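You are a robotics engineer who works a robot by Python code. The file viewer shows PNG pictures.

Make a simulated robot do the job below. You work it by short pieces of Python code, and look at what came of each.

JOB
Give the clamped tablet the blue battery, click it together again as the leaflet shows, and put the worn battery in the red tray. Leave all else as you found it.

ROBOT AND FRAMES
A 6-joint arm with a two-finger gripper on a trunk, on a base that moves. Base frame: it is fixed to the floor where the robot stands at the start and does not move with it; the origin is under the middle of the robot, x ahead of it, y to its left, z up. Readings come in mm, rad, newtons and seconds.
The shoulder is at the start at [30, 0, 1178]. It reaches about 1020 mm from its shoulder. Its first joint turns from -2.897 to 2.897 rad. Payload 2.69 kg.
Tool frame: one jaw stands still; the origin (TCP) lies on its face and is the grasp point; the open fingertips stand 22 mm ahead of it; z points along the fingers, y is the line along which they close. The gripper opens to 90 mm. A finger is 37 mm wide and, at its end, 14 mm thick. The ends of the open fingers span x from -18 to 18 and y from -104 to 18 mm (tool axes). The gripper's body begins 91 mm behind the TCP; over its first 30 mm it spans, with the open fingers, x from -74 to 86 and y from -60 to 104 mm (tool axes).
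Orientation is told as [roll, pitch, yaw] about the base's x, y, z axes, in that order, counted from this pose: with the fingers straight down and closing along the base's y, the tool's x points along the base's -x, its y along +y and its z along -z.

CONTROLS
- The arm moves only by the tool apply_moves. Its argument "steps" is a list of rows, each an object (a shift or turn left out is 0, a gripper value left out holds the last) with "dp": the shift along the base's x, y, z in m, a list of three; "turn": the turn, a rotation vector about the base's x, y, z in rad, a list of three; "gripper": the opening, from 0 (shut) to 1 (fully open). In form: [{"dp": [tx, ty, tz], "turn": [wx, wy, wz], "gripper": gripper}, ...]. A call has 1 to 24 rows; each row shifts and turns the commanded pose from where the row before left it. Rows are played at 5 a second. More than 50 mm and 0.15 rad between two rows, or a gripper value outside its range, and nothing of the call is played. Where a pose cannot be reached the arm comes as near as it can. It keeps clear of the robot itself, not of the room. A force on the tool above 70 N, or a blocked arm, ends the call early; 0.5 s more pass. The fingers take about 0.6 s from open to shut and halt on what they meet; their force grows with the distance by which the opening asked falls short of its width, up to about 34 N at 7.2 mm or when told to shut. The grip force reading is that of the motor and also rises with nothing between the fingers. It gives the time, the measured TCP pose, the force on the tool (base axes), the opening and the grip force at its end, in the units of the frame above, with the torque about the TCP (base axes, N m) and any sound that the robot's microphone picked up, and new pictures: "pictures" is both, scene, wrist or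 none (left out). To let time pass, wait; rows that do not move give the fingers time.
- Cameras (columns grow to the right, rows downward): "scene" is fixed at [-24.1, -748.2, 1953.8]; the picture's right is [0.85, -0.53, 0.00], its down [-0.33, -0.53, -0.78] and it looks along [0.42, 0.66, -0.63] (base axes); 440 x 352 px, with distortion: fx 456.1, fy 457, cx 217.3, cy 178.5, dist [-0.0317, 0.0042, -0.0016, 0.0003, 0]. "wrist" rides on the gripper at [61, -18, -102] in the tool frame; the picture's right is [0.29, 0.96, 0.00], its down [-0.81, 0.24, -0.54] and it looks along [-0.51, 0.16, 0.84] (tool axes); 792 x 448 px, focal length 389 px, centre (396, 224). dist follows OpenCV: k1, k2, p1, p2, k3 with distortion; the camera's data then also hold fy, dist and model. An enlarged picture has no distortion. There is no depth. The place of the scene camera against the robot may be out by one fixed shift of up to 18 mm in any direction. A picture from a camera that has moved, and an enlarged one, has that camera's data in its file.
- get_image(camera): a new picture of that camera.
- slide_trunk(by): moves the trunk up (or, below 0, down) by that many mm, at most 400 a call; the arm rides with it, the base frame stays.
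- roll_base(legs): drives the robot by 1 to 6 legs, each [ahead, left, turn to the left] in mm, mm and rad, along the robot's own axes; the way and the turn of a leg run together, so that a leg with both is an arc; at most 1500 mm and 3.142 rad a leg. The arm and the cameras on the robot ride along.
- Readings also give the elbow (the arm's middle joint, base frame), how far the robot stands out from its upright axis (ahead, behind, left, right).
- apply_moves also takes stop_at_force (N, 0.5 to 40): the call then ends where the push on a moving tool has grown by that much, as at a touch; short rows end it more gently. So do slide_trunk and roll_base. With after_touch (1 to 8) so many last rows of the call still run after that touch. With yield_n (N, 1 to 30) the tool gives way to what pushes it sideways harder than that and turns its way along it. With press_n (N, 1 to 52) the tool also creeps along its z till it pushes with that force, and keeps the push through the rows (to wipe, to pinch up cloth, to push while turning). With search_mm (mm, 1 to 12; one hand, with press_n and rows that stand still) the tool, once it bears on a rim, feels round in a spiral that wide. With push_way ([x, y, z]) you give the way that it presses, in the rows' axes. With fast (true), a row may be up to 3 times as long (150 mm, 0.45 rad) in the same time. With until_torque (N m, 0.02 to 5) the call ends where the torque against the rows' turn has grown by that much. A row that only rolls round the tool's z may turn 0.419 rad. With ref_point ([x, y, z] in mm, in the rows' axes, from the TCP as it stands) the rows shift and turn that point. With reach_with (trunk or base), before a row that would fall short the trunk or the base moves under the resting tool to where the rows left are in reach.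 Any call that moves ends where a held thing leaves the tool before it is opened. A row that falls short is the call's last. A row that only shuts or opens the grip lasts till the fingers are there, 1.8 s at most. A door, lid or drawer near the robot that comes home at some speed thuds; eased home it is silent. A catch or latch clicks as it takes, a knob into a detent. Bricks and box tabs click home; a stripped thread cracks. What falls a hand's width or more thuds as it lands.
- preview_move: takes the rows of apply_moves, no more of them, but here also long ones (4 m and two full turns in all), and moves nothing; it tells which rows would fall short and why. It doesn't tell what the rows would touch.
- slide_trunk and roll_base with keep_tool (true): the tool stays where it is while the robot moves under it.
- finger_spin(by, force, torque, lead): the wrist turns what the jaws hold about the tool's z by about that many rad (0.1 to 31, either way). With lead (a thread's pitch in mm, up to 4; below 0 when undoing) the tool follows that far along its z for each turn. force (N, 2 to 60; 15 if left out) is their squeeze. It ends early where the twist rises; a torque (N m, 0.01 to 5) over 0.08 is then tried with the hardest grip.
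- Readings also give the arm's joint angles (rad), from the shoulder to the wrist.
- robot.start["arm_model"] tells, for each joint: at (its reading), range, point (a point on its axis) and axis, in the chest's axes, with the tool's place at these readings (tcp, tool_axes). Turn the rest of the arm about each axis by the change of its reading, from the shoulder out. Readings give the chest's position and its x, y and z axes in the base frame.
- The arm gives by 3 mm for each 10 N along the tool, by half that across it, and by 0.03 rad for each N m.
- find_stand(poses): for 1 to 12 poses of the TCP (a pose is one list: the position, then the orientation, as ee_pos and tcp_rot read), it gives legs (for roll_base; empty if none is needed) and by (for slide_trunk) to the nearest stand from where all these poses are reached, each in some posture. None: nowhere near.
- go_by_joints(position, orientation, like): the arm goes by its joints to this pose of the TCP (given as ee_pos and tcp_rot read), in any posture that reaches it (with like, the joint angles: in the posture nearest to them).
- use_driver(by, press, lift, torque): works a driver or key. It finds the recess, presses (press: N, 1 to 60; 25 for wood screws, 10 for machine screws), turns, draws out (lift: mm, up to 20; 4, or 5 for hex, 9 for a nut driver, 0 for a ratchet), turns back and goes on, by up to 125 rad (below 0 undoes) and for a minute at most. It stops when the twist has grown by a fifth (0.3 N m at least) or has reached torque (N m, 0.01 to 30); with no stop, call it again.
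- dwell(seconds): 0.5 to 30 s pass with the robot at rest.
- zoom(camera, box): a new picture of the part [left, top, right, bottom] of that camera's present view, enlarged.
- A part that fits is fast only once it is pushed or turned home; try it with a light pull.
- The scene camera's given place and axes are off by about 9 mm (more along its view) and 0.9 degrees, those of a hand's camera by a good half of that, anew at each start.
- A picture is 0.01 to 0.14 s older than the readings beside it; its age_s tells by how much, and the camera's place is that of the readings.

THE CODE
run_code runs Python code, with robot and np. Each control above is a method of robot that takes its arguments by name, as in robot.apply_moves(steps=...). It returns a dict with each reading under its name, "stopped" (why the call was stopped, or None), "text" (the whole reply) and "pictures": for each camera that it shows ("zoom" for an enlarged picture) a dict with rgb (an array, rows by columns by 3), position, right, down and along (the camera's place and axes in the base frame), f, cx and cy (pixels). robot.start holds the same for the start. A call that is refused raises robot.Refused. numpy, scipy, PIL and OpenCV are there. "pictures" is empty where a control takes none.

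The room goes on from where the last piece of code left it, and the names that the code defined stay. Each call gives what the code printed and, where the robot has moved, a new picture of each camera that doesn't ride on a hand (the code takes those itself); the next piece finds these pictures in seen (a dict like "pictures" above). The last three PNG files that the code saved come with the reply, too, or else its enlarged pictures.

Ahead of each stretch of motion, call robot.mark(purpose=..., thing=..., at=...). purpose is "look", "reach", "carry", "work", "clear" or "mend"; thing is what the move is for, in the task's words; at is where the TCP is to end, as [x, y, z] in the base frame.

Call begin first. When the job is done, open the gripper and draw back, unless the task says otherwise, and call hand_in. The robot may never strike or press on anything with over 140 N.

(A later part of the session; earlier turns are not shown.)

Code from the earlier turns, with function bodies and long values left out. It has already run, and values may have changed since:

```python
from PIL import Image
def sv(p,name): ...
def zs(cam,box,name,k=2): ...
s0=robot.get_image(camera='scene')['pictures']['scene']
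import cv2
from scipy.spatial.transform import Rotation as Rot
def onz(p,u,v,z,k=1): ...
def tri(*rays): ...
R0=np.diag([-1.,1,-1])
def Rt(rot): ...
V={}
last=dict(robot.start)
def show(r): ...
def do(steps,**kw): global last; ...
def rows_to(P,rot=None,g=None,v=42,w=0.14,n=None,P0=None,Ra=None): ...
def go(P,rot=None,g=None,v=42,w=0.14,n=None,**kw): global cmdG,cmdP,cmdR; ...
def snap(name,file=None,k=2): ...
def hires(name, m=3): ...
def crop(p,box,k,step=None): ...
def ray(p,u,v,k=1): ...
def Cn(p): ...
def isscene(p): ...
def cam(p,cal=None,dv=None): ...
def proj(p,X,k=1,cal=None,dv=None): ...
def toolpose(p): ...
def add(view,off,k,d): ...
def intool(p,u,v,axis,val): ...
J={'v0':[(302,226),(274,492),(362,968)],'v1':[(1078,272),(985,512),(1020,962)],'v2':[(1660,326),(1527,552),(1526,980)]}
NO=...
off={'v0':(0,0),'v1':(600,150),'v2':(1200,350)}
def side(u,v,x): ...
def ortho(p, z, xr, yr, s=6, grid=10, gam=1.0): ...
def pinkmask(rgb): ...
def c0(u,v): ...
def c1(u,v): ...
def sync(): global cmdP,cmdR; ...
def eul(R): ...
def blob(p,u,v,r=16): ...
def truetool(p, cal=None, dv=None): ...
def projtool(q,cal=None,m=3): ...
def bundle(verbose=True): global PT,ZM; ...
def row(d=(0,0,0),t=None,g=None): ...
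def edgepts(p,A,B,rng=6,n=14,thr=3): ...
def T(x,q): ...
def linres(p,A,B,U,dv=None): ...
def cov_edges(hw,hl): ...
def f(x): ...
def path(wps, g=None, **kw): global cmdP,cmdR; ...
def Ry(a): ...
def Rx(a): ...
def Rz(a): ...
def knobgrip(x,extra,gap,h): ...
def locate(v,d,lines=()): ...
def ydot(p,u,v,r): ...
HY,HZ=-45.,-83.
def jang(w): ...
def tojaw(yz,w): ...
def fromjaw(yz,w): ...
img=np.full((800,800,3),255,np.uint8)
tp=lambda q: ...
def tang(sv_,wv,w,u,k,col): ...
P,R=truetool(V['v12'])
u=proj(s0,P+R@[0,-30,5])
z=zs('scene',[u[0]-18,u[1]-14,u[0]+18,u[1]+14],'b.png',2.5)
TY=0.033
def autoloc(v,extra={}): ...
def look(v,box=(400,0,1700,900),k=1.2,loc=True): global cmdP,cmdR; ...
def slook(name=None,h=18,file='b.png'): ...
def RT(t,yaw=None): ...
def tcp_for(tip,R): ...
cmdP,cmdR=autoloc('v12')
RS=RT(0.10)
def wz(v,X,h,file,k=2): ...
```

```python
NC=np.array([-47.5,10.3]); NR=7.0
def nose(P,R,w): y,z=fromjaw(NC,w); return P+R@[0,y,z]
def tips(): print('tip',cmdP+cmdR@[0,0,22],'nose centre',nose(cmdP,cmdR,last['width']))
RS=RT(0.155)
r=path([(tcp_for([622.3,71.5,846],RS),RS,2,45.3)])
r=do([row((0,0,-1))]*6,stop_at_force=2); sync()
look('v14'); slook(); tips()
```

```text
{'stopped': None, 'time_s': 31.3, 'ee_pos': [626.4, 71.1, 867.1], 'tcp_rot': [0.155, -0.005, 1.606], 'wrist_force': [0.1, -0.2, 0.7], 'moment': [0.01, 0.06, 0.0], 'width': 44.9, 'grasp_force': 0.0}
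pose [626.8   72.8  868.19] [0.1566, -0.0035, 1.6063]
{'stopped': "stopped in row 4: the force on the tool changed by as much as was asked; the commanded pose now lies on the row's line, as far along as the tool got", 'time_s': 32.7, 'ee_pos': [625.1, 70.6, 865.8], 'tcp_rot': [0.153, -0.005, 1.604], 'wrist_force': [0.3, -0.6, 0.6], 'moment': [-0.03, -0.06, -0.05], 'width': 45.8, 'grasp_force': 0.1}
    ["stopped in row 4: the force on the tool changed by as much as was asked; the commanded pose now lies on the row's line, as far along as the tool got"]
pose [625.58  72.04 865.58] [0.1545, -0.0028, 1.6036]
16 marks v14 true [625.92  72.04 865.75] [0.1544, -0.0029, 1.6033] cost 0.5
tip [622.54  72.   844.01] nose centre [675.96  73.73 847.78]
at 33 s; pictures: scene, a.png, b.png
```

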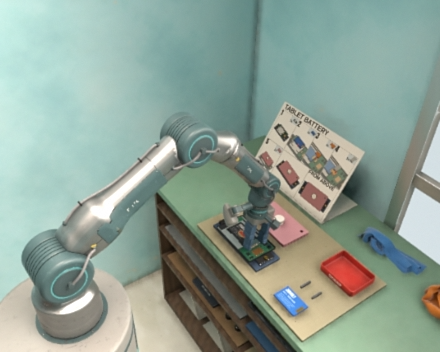

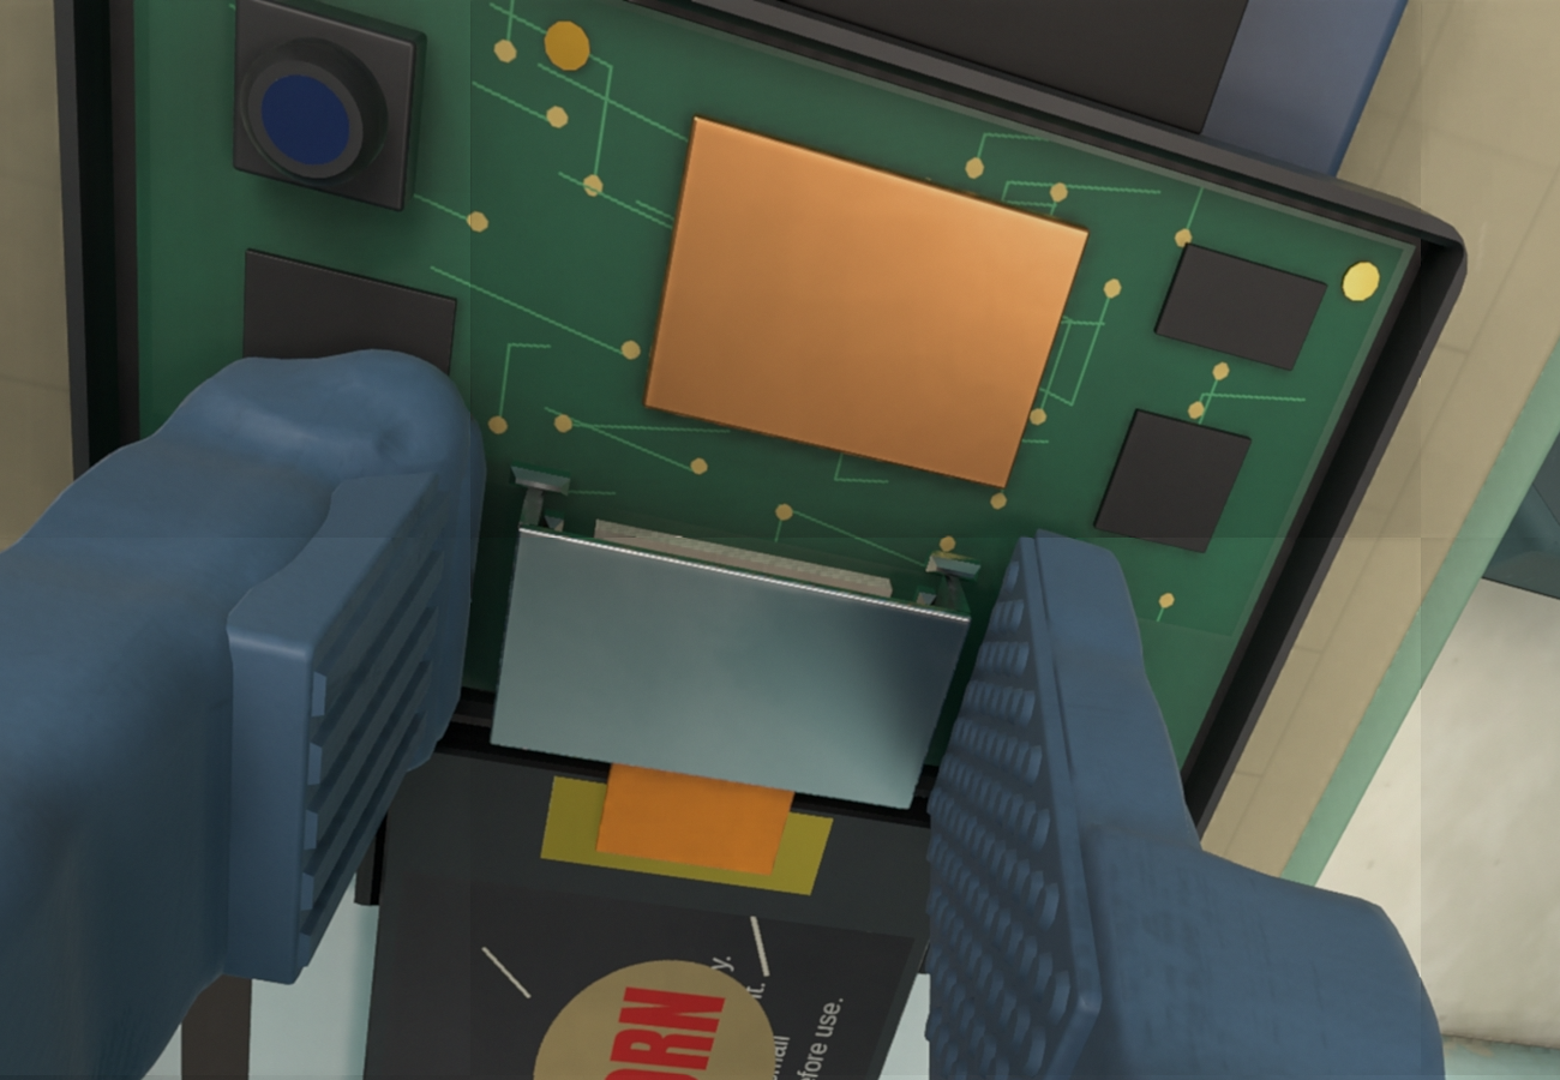

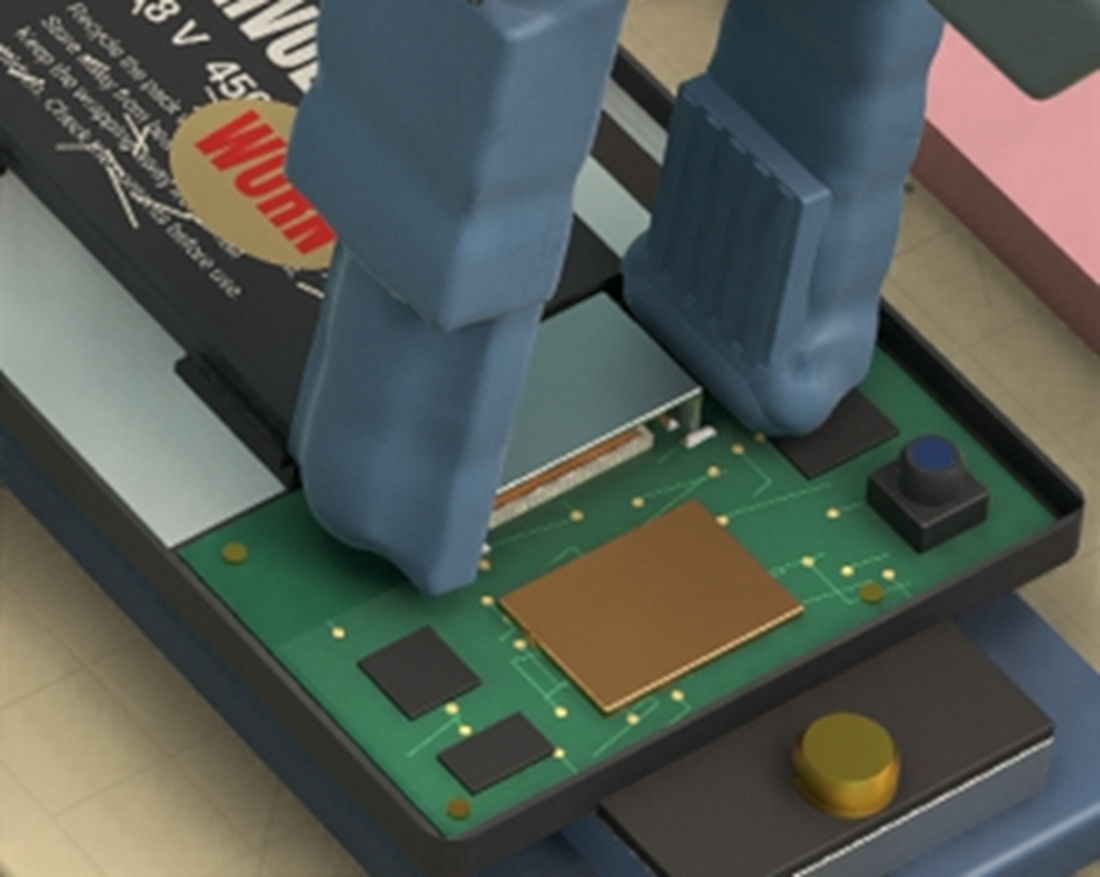

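```python
r=do([row((1.2,0,-0.3),g=41),row((0.5,0,-0.6),g=34),row(),row()]); sync()
look('v15'); slook(); tips()
```

```text
{'stopped': None, 'time_s': 33.7, 'ee_pos': [627.0, 72.6, 865.2], 'tcp_rot': [0.16, -0.002, 1.605], 'wrist_force': [2.0, 2.2, 2.5], 'moment': [-0.01, 0.23, -0.05], 'width': 39.4, 'grasp_force': 20.4}
    ['mean force: [1.17, 1.1, 3.5]']
pose [627.78  72.21 866.08] [0.1613, -0.0023, 1.6026]
16 marks v15 true [628.27  71.96 866.01] [0.161, -0.0023, 1.6032] cost 1.1
tip [624.74  71.9  844.3 ] nose centre [671.92  73.42 848.46]
at 34 s; pictures: scene, a.png, b.png
```

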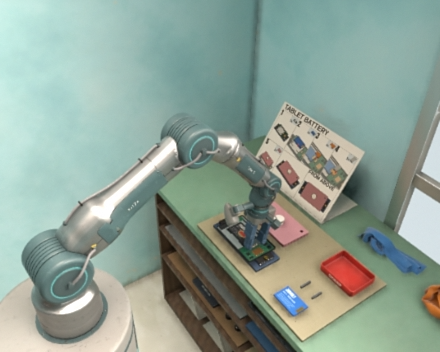

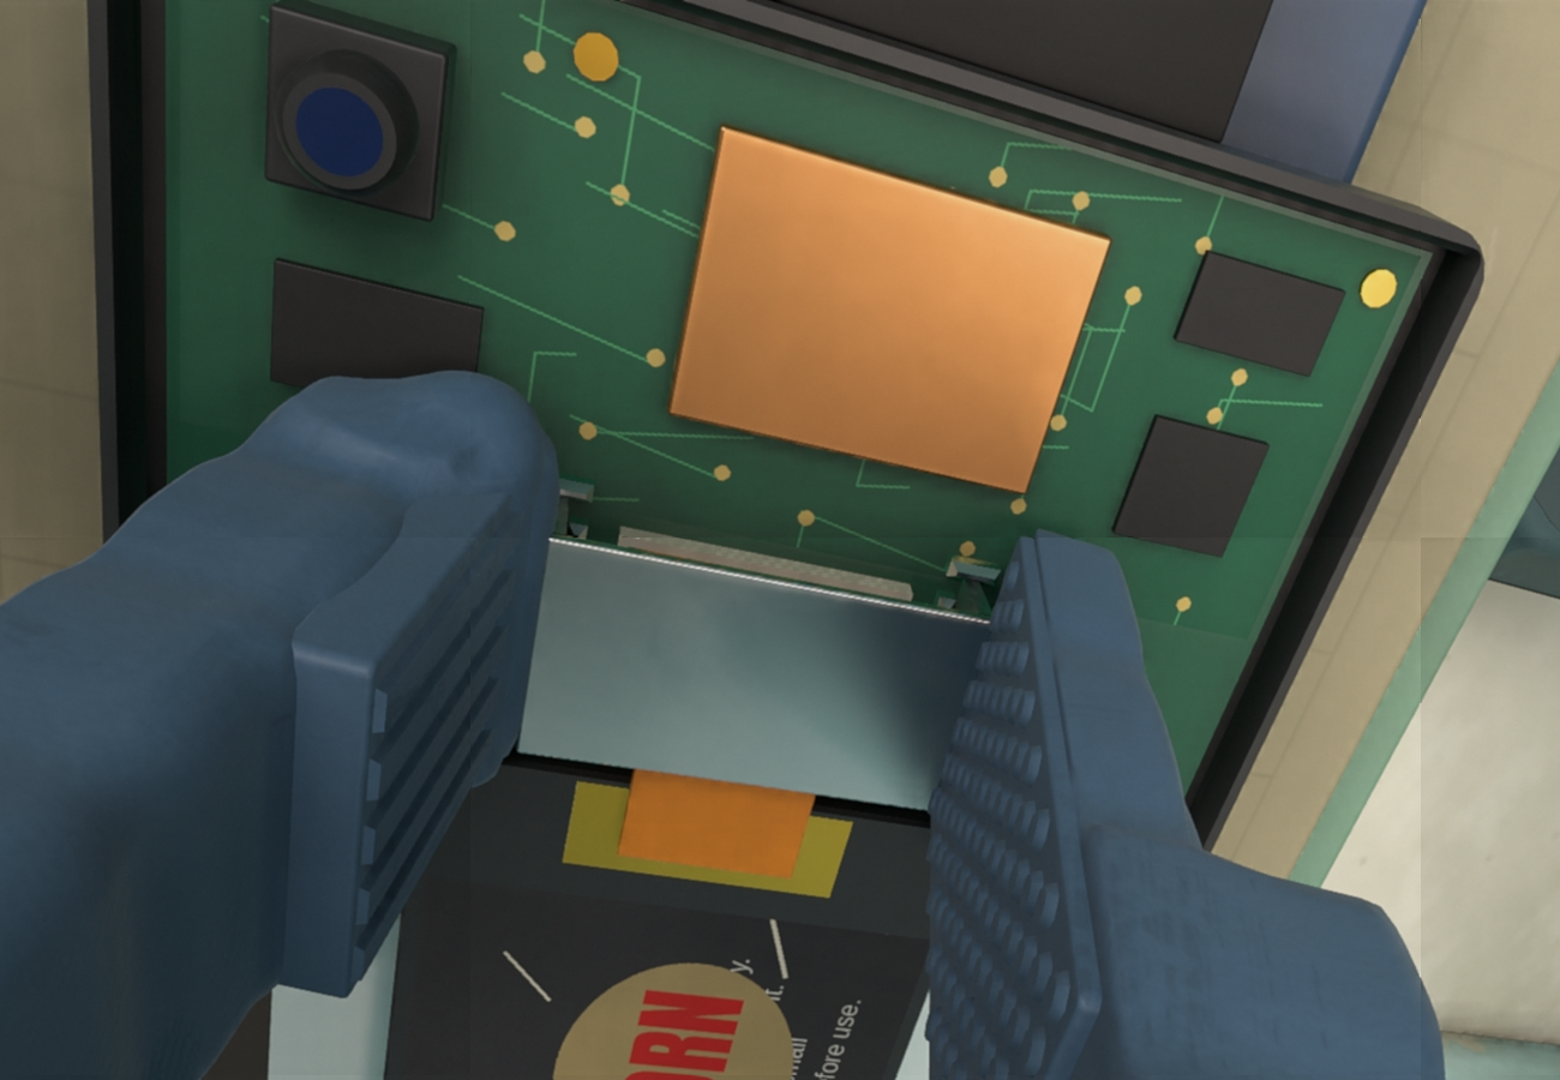

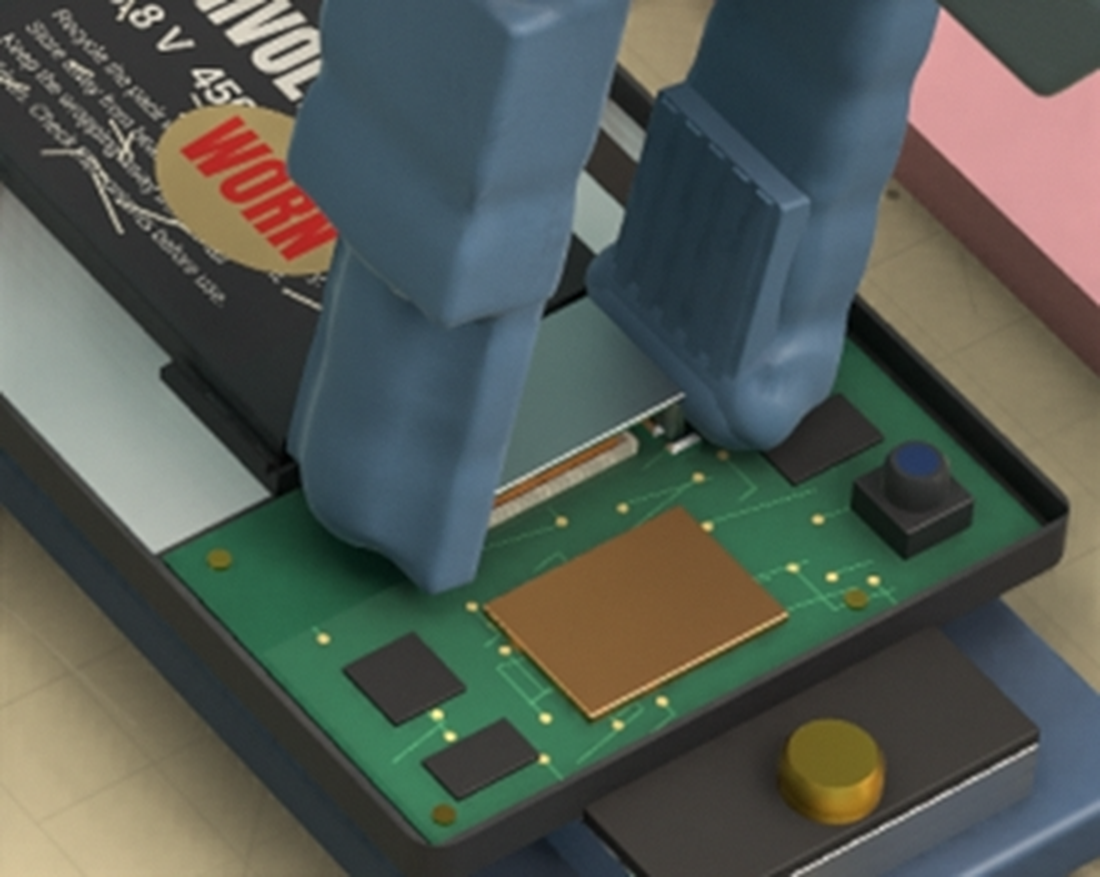

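```python
SH_SEAT=(cmdP.copy(),cmdR.copy())
robot.mark(purpose='work',thing='metal shield over the plug',at=[628,72,877])
r=do([row((0,0,1),g=31)]+[row((0,0,1.5))]*4+[row((0,0,3))]*2); sync()
look('v16'); slook(); tips()
```

```text
{'stopped': None, 'time_s': 35.4, 'ee_pos': [628.3, 71.9, 875.6], 'tcp_rot': [0.155, -0.005, 1.604], 'wrist_force': [-0.2, -0.4, -1.0], 'moment': [0.02, 0.04, 0.01], 'width': 39.4, 'grasp_force': 33.3}
    ['heard: pop']
pose [628.47  72.29 876.76] [0.1534, -0.0047, 1.6021]
16 marks v16 true [628.12  72.11 876.62] [0.1536, -0.0045, 1.6028] cost 1.3
tip [624.76  72.1  854.88] nose centre [671.9   73.59 859.39]
at 35 s; pictures: scene, a.png, b.png
```

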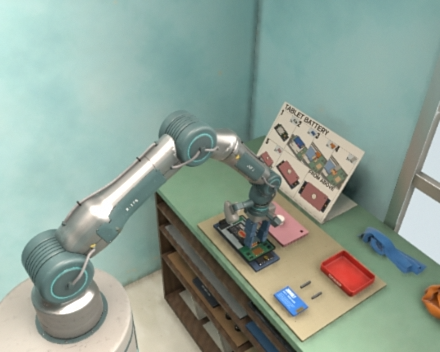

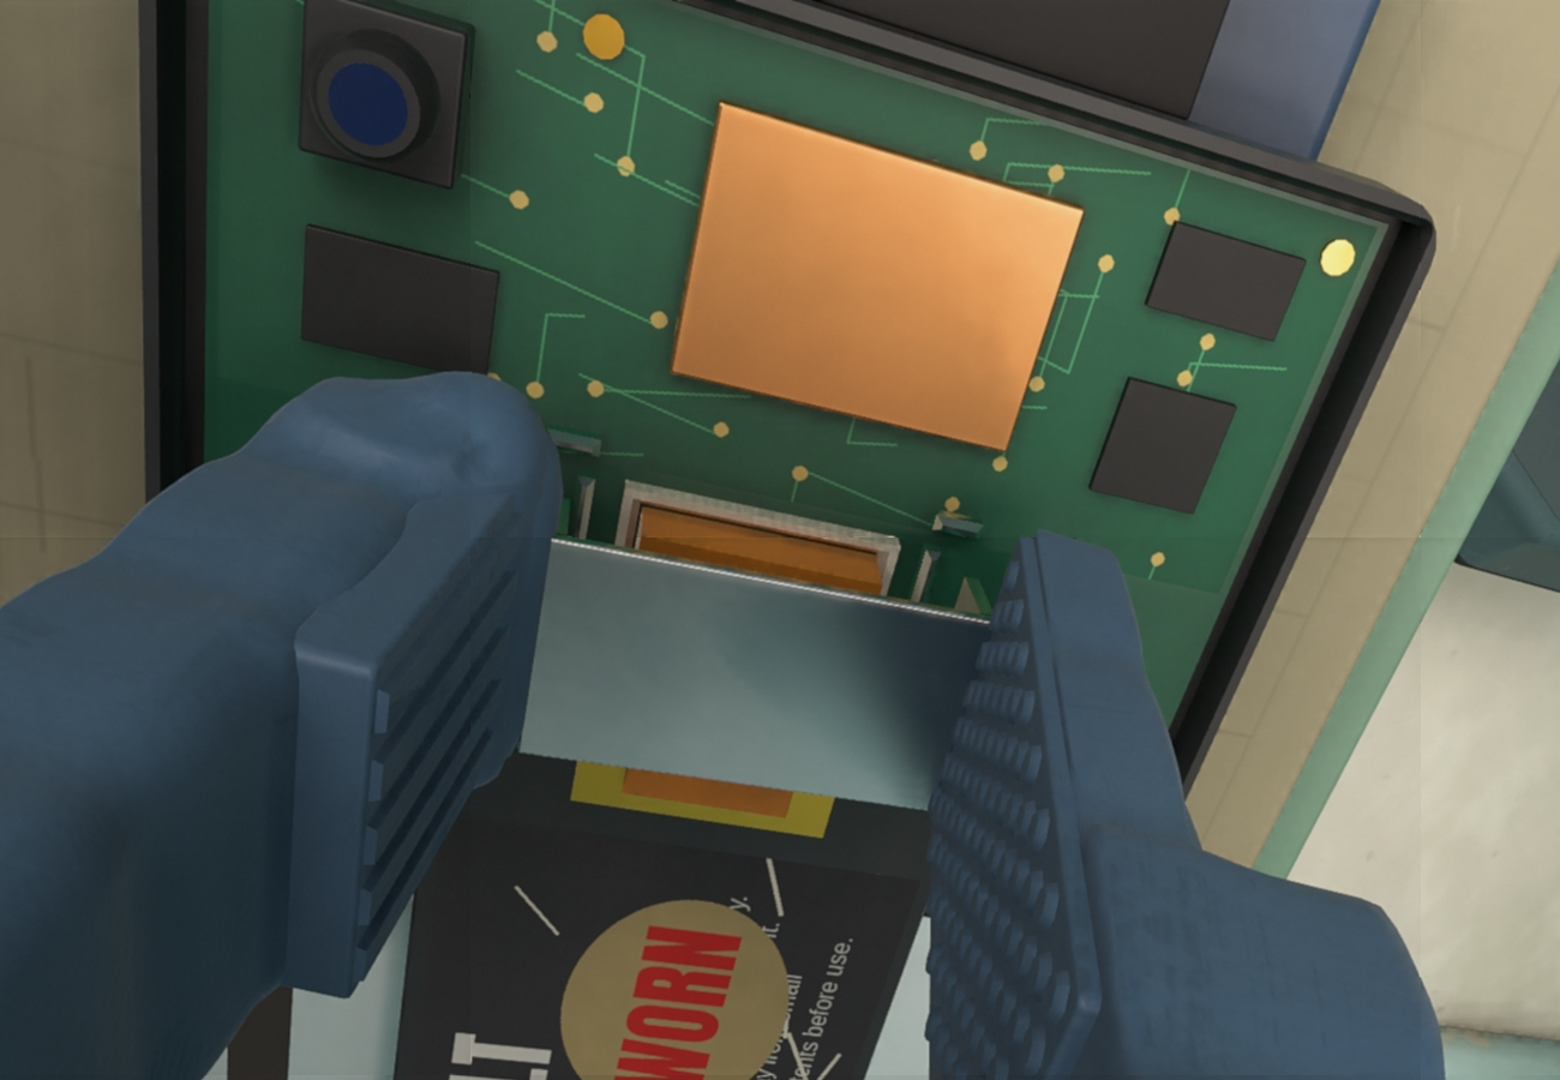

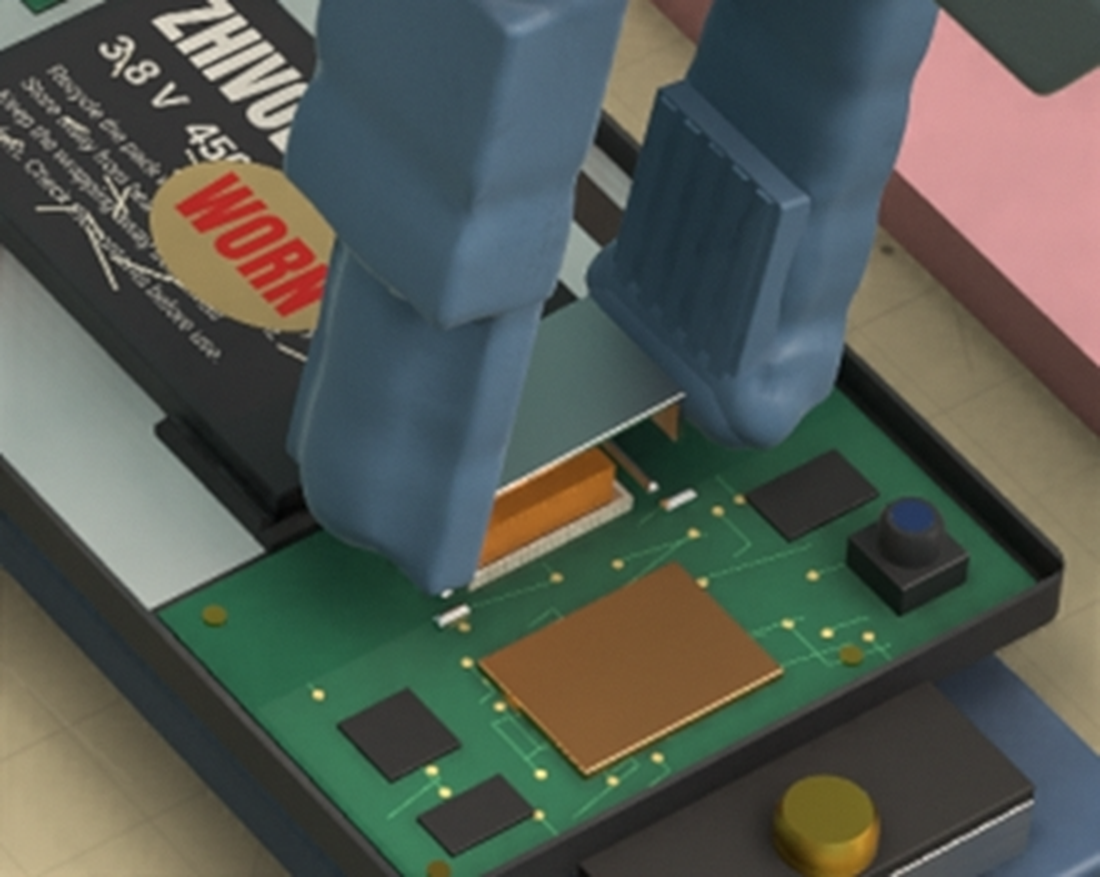

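```python
def smooth(pts,n,R=None,g=None,gat=0,**kw):
    # flowing path through control points (Bezier), eased at both ends
    from math import comb
    C=np.array([cmdP]+[np.array(p,float) for p in pts]); m=len(C)-1; t=np.linspace(0,1,400)
    B=sum(comb(m,i)*(t**i*(1-t)**(m-i))[:,None]*C[i] for i in range(m+1)); L=np.r_[0,np.cumsum(np.linalg.norm(np.diff(B,axis=0),axis=1))]
    w=np.sin(np.pi*(np.arange(n)+.7)/(n+.4))**.7; s=np.r_[0,np.cumsum(w)]/w.sum()
    Q=np.stack([np.interp(s*L[-1],L,B[:,i]) for i in range(3)],-1); rv=np.zeros(3) if R is None else Rot.from_matrix(R@cmdR.T).as_rotvec()
    r=do([row(Q[i+1]-Q[i],rv*(s[i+1]-s[i]),g if i>=gat else None) for i in range(n)],**kw); sync(); return r
robot.mark(purpose='carry',thing='metal shield over the plug',at=[690,-55,838.5])
r=smooth([[628,72,915],[690,-55,915],[690,-55,846]],11)
if not r['stopped']:
    r=do([row((0,0,-1.5))]*8,stop_at_force=2); sync()
look('v17',loc=False); slook('z17',22); tips()
V['zP']=zs('scene',[232,226,282,266],'c.png',2.5)
```

```text
{'stopped': None, 'time_s': 38.7, 'ee_pos': [688.7, -53.7, 849.4], 'tcp_rot': [0.155, -0.005, 1.604], 'wrist_force': [-0.6, 0.0, 0.2], 'moment': [0.01, -0.04, 0.01], 'width': 39.4, 'grasp_force': 32.7}
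pose [690.25 -53.94 849.84] [0.1525, -0.0065, 1.6021]
{'stopped': "stopped in row 8: the force on the tool changed by as much as was asked; the commanded pose now lies on the row's line, as far along as the tool got", 'time_s': 40.7, 'ee_pos': [690.6, -55.4, 838.3], 'tcp_rot': [0.152, -0.007, 1.605], 'wrist_force': [1.4, 1.0, 0.8], 'moment': [0.0, 0.0, -0.03], 'width': 39.4, 'grasp_force': 32.9}
    ["stopped in row 8: the force on the tool changed by as much as was asked; the commanded pose now lies on the row's line, as far along as the tool got"]
pose [689.51 -54.63 839.31] [0.1541, -0.0052, 1.6036]
tip [686.7  -54.99 817.06] nose centre [733.84 -53.44 821.6 ]
at 41 s; pictures: scene, a.png, b.png, c.png
```

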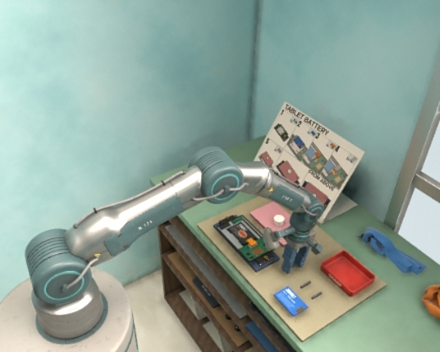

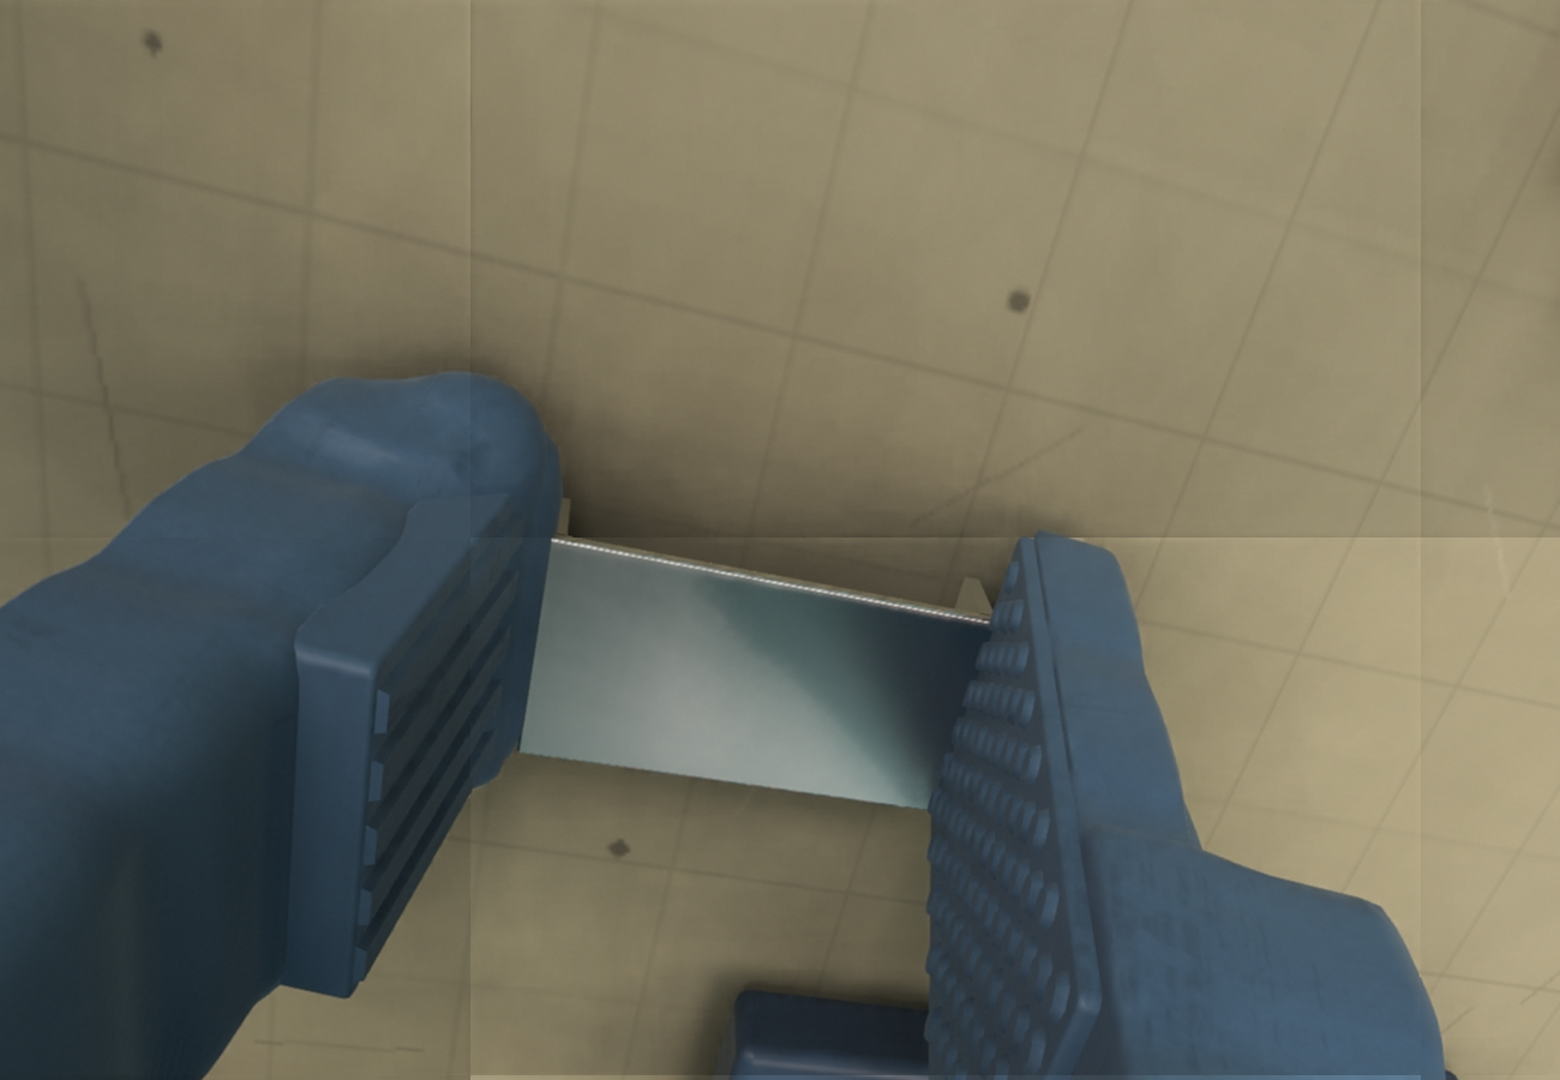

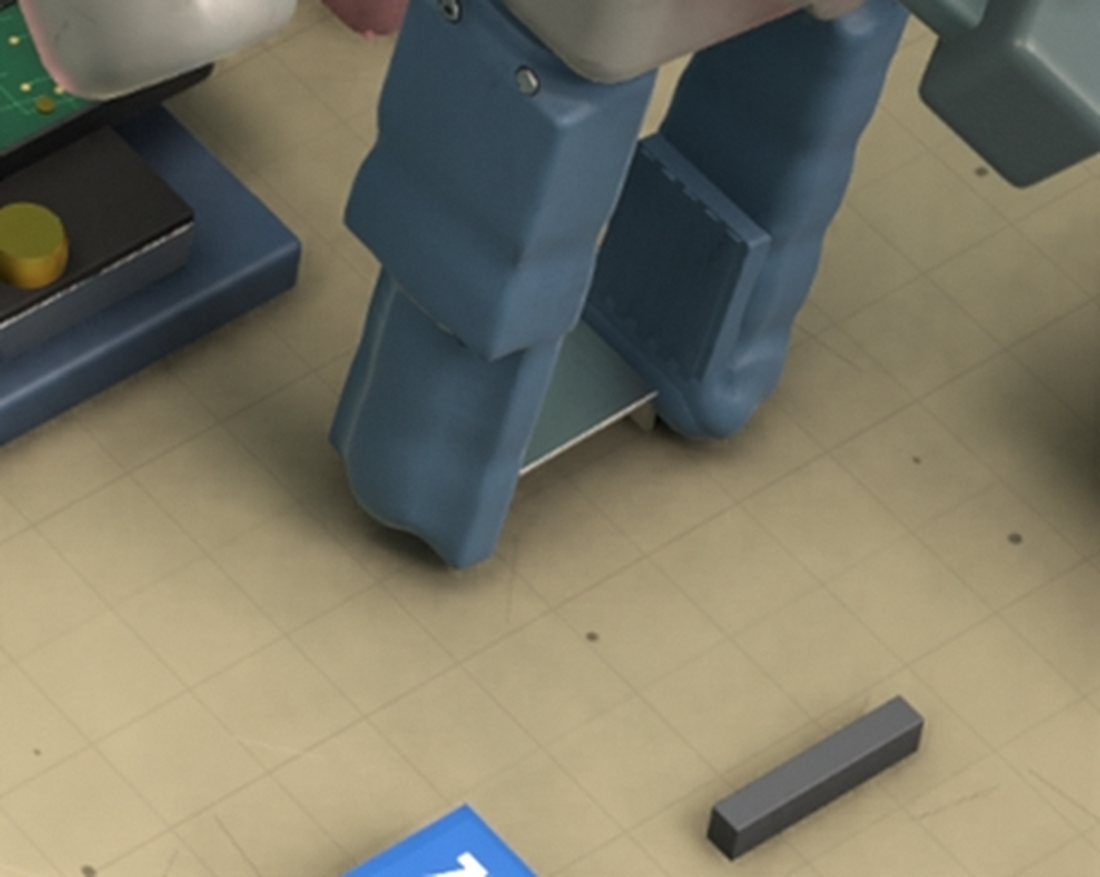

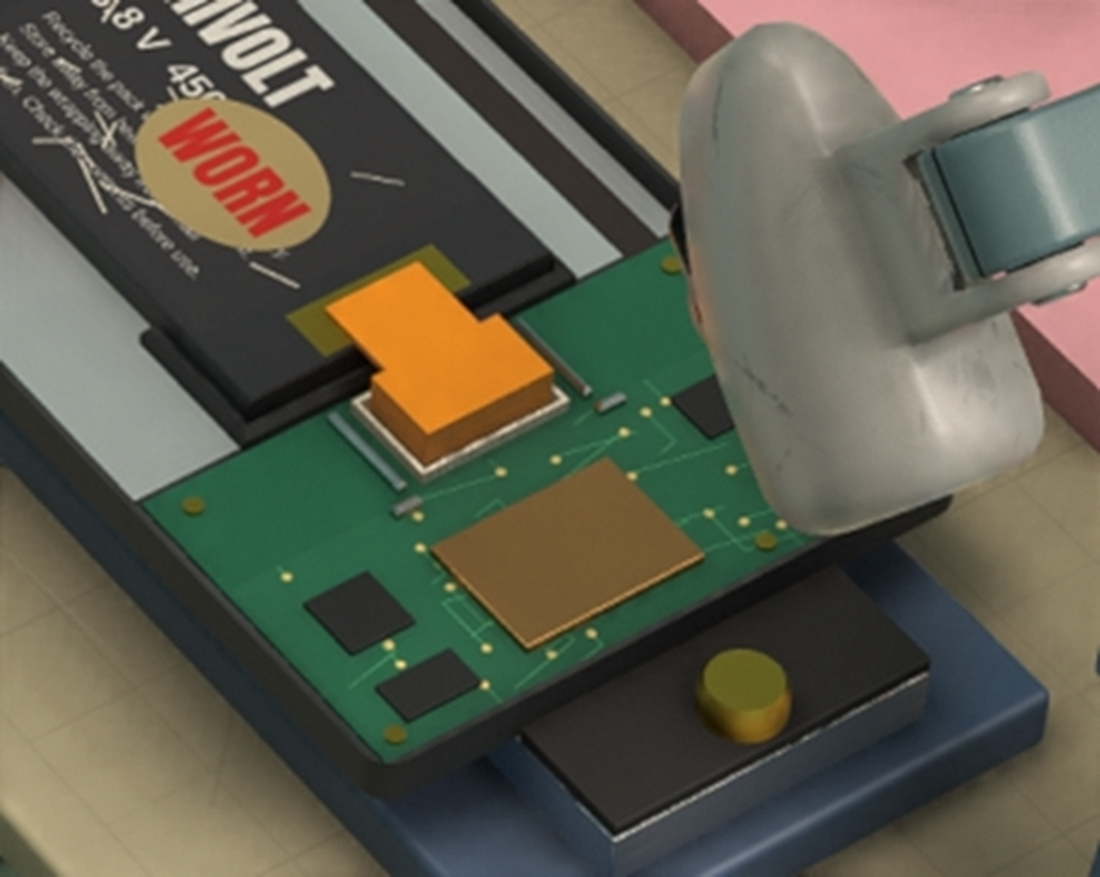

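```python
SH_PARK=(cmdP.copy(),cmdR.copy())
for u in[(372,377),(497,314),(555,372),(430,434),(419,260),(325,308)]: print(onz(V['zP'],*u,847.4,2.5))
robot.mark(purpose='clear',thing='metal shield over the plug',at=[688,-55,852])
r=do([row(g=45),row((-1.5,0,0.5),g=47),row((0,0,12))]); sync()
robot.mark(purpose='reach',thing='orange battery plug',at=[636,73,864])
RP=RT(0.20)
r=smooth([[688,-55,905],[634,60,915],tcp_for([629,71,857],RP)],8,RP,g=33,gat=2)
look('v18'); slook(); tips()
```

```text
[632.7   83.29 847.4 ]
[656.63  84.19 847.4 ]
[657.15  69.77 847.4 ]
[633.48  69.15 847.4 ]
[652.98  99.68 847.4 ]
[634.79  98.81 847.4 ]
{'stopped': None, 'time_s': 42.1, 'ee_pos': [688.5, -55.7, 850.5], 'tcp_rot': [0.154, -0.007, 1.605], 'wrist_force': [0.4, -0.3, 0.8], 'moment': [0.01, 0.0, 0.0], 'width': 48.2, 'grasp_force': 0.1}
pose [687.78 -56.01 850.43] [0.156, -0.0061, 1.6027]
{'stopped': None, 'time_s': 44.7, 'ee_pos': [632.3, 72.4, 878.2], 'tcp_rot': [0.201, 0.0, 1.603], 'wrist_force': [0.4, -0.4, 0.7], 'moment': [0.0, -0.01, -0.01], 'width': 33.2, 'grasp_force': 0.1}
pose [633.18  72.8  877.65] [0.2001, 0.0015, 1.603]
18 marks v18 true [632.41  73.4  879.12] [0.201, 0.001, 1.6034] cost 3.9
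tip [628.02  73.24 857.57] nose centre [669.32  74.59 861.2 ]
at 45 s; pictures: scene, a.png, b.png
```

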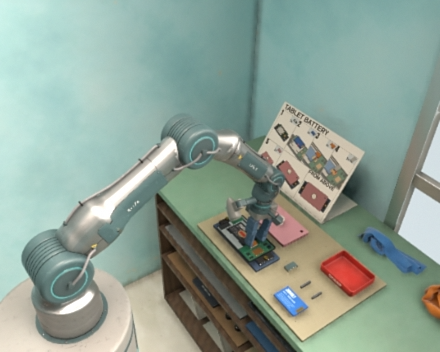

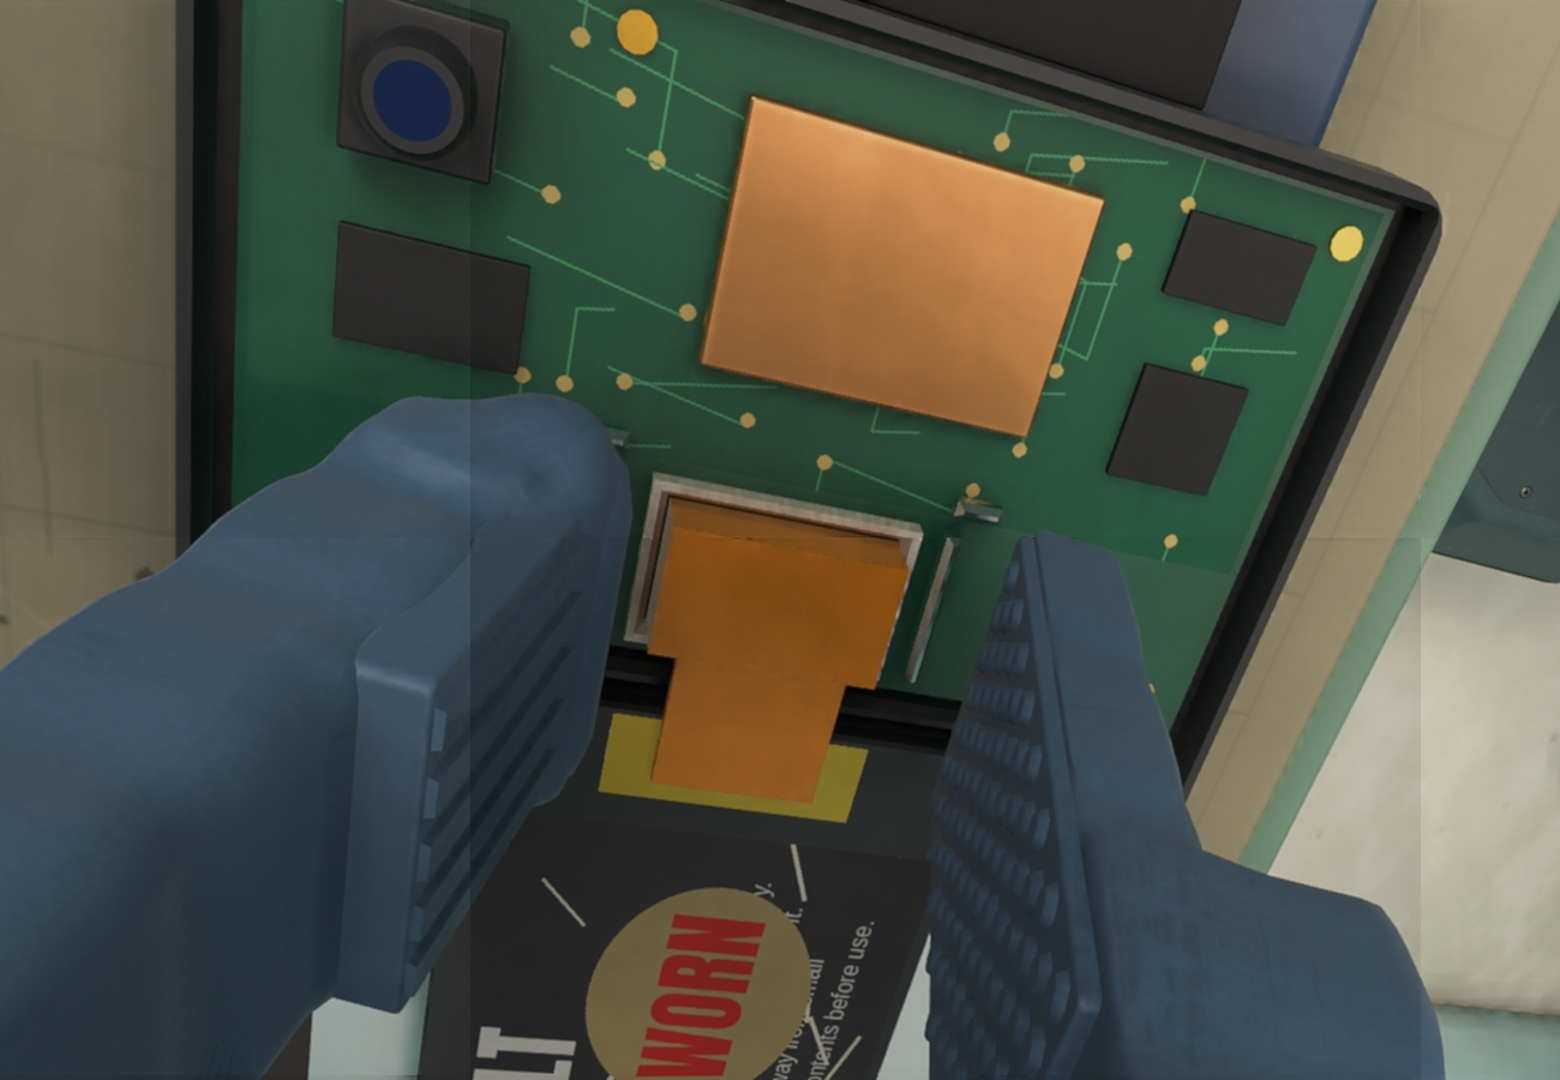

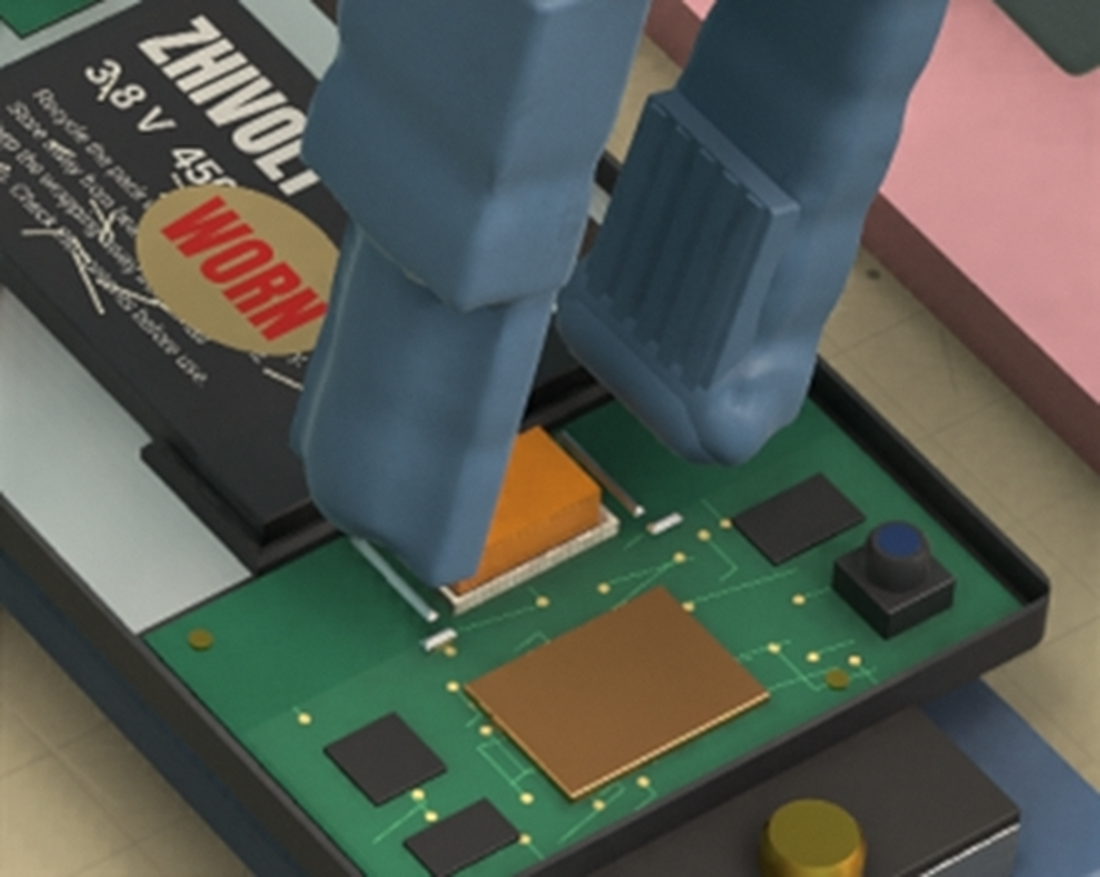

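```python
def cu(a): return (400+a[0]/1.2,a[1]/1.2)
PL={}
for n,a,b in[('A',(668,526),(555,372)),('B',(907,569),(430,434)),('C',(875,689),(372,377)),('D',(648,654),(497,314)),('tA',(652,782),(419,260)),('tB',(812,803),(325,308)),('rimA',(654,481),(569,396)),('rimB',(922,532),(424,472)),('rail',(953,545),(401,484)),('rail2',(913,680),(332,415))]:
    X,e=tri(ray(V['v18'],*cu(a)),ray(V['zP'],*b,2.5)); PL[n]=X; print(n,X,e)
for t in(0.18,0.22,0.26):
    R=RT(t); P=tcp_for([632.3,72.5,843],R); print(t,P,[nose(P,R,w) for w in(28,25,23)])
```

```text
A [657.48  70.26 846.86] [0.08, 0.08]
B [633.4   69.01 847.54] [0.03, 0.03]
C [632.55  83.08 847.66] [0.01, 0.01]
D [656.53  84.09 847.56] [0.01, 0.01]
tA [652.9   99.48 847.49] [0.1, 0.1]
tB [635.02  99.08 847.01] [0.02, 0.02]
rimA [659.12  68.07 842.46] [0.16, 0.16]
rimB [631.37  66.98 842.09] [0.14, 0.14]
rail [627.48  67.7  841.21] [0.1, 0.1]
rail2 [626.59  84.46 841.28] [0.06, 0.06]
0.18 [636.24  72.63 864.64] [array([668.5 ,  73.69, 848.86]), array([665.62,  73.6 , 849.78]), array([663.7 ,  73.54, 850.45])]
0.22 [637.1   72.66 864.47] [array([668.7 ,  73.7 , 847.41]), array([665.86,  73.61, 848.44]), array([663.97,  73.55, 849.18])]
0.26 [637.95  72.69 864.26] [array([668.85,  73.71, 845.95]), array([666.05,  73.61, 847.09]), array([664.19,  73.55, 847.91])]
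at 45 s; pictures: none, as the robot has not moved
```

```python
RP=RT(0.245)
r=path([(tcp_for([631.0,72.3,848.5],RP),RP,2,26.5)])
r=do([row((0,0,-1))]*8,stop_at_force=2); sync()
look('v19'); slook(); tips()
```

```text
{'stopped': None, 'time_s': 45.7, 'ee_pos': [636.9, 71.8, 870.3], 'tcp_rot': [0.247, 0.006, 1.606], 'wrist_force': [0.1, -0.1, -0.2], 'moment': [0.01, 0.0, -0.02], 'width': 25.6, 'grasp_force': 0.0}
pose [637.22  71.02 870.39] [0.2455, 0.0061, 1.6053]
{'stopped': "stopped in row 6: the force on the tool changed by as much as was asked; the commanded pose now lies on the row's line, as far along as the tool got", 'time_s': 47.5, 'ee_pos': [639.1, 70.9, 866.3], 'tcp_rot': [0.245, 0.006, 1.606], 'wrist_force': [-0.1, 1.0, 0.6], 'moment': [0.04, -0.07, 0.04], 'width': 25.6, 'grasp_force': 0.0}
    ["stopped in row 6: the force on the tool changed by as much as was asked; the commanded pose now lies on the row's line, as far along as the tool got"]
pose [638.03  71.44 865.71] [0.2448, 0.007, 1.6029]
13 marks v19 true [638.01  71.44 866.43] [0.2451, 0.0068, 1.6037] cost 1.2
tip [632.68  71.12 845.09] nose centre [666.93  72.28 849.46]
at 48 s; pictures: scene, a.png, b.png
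```

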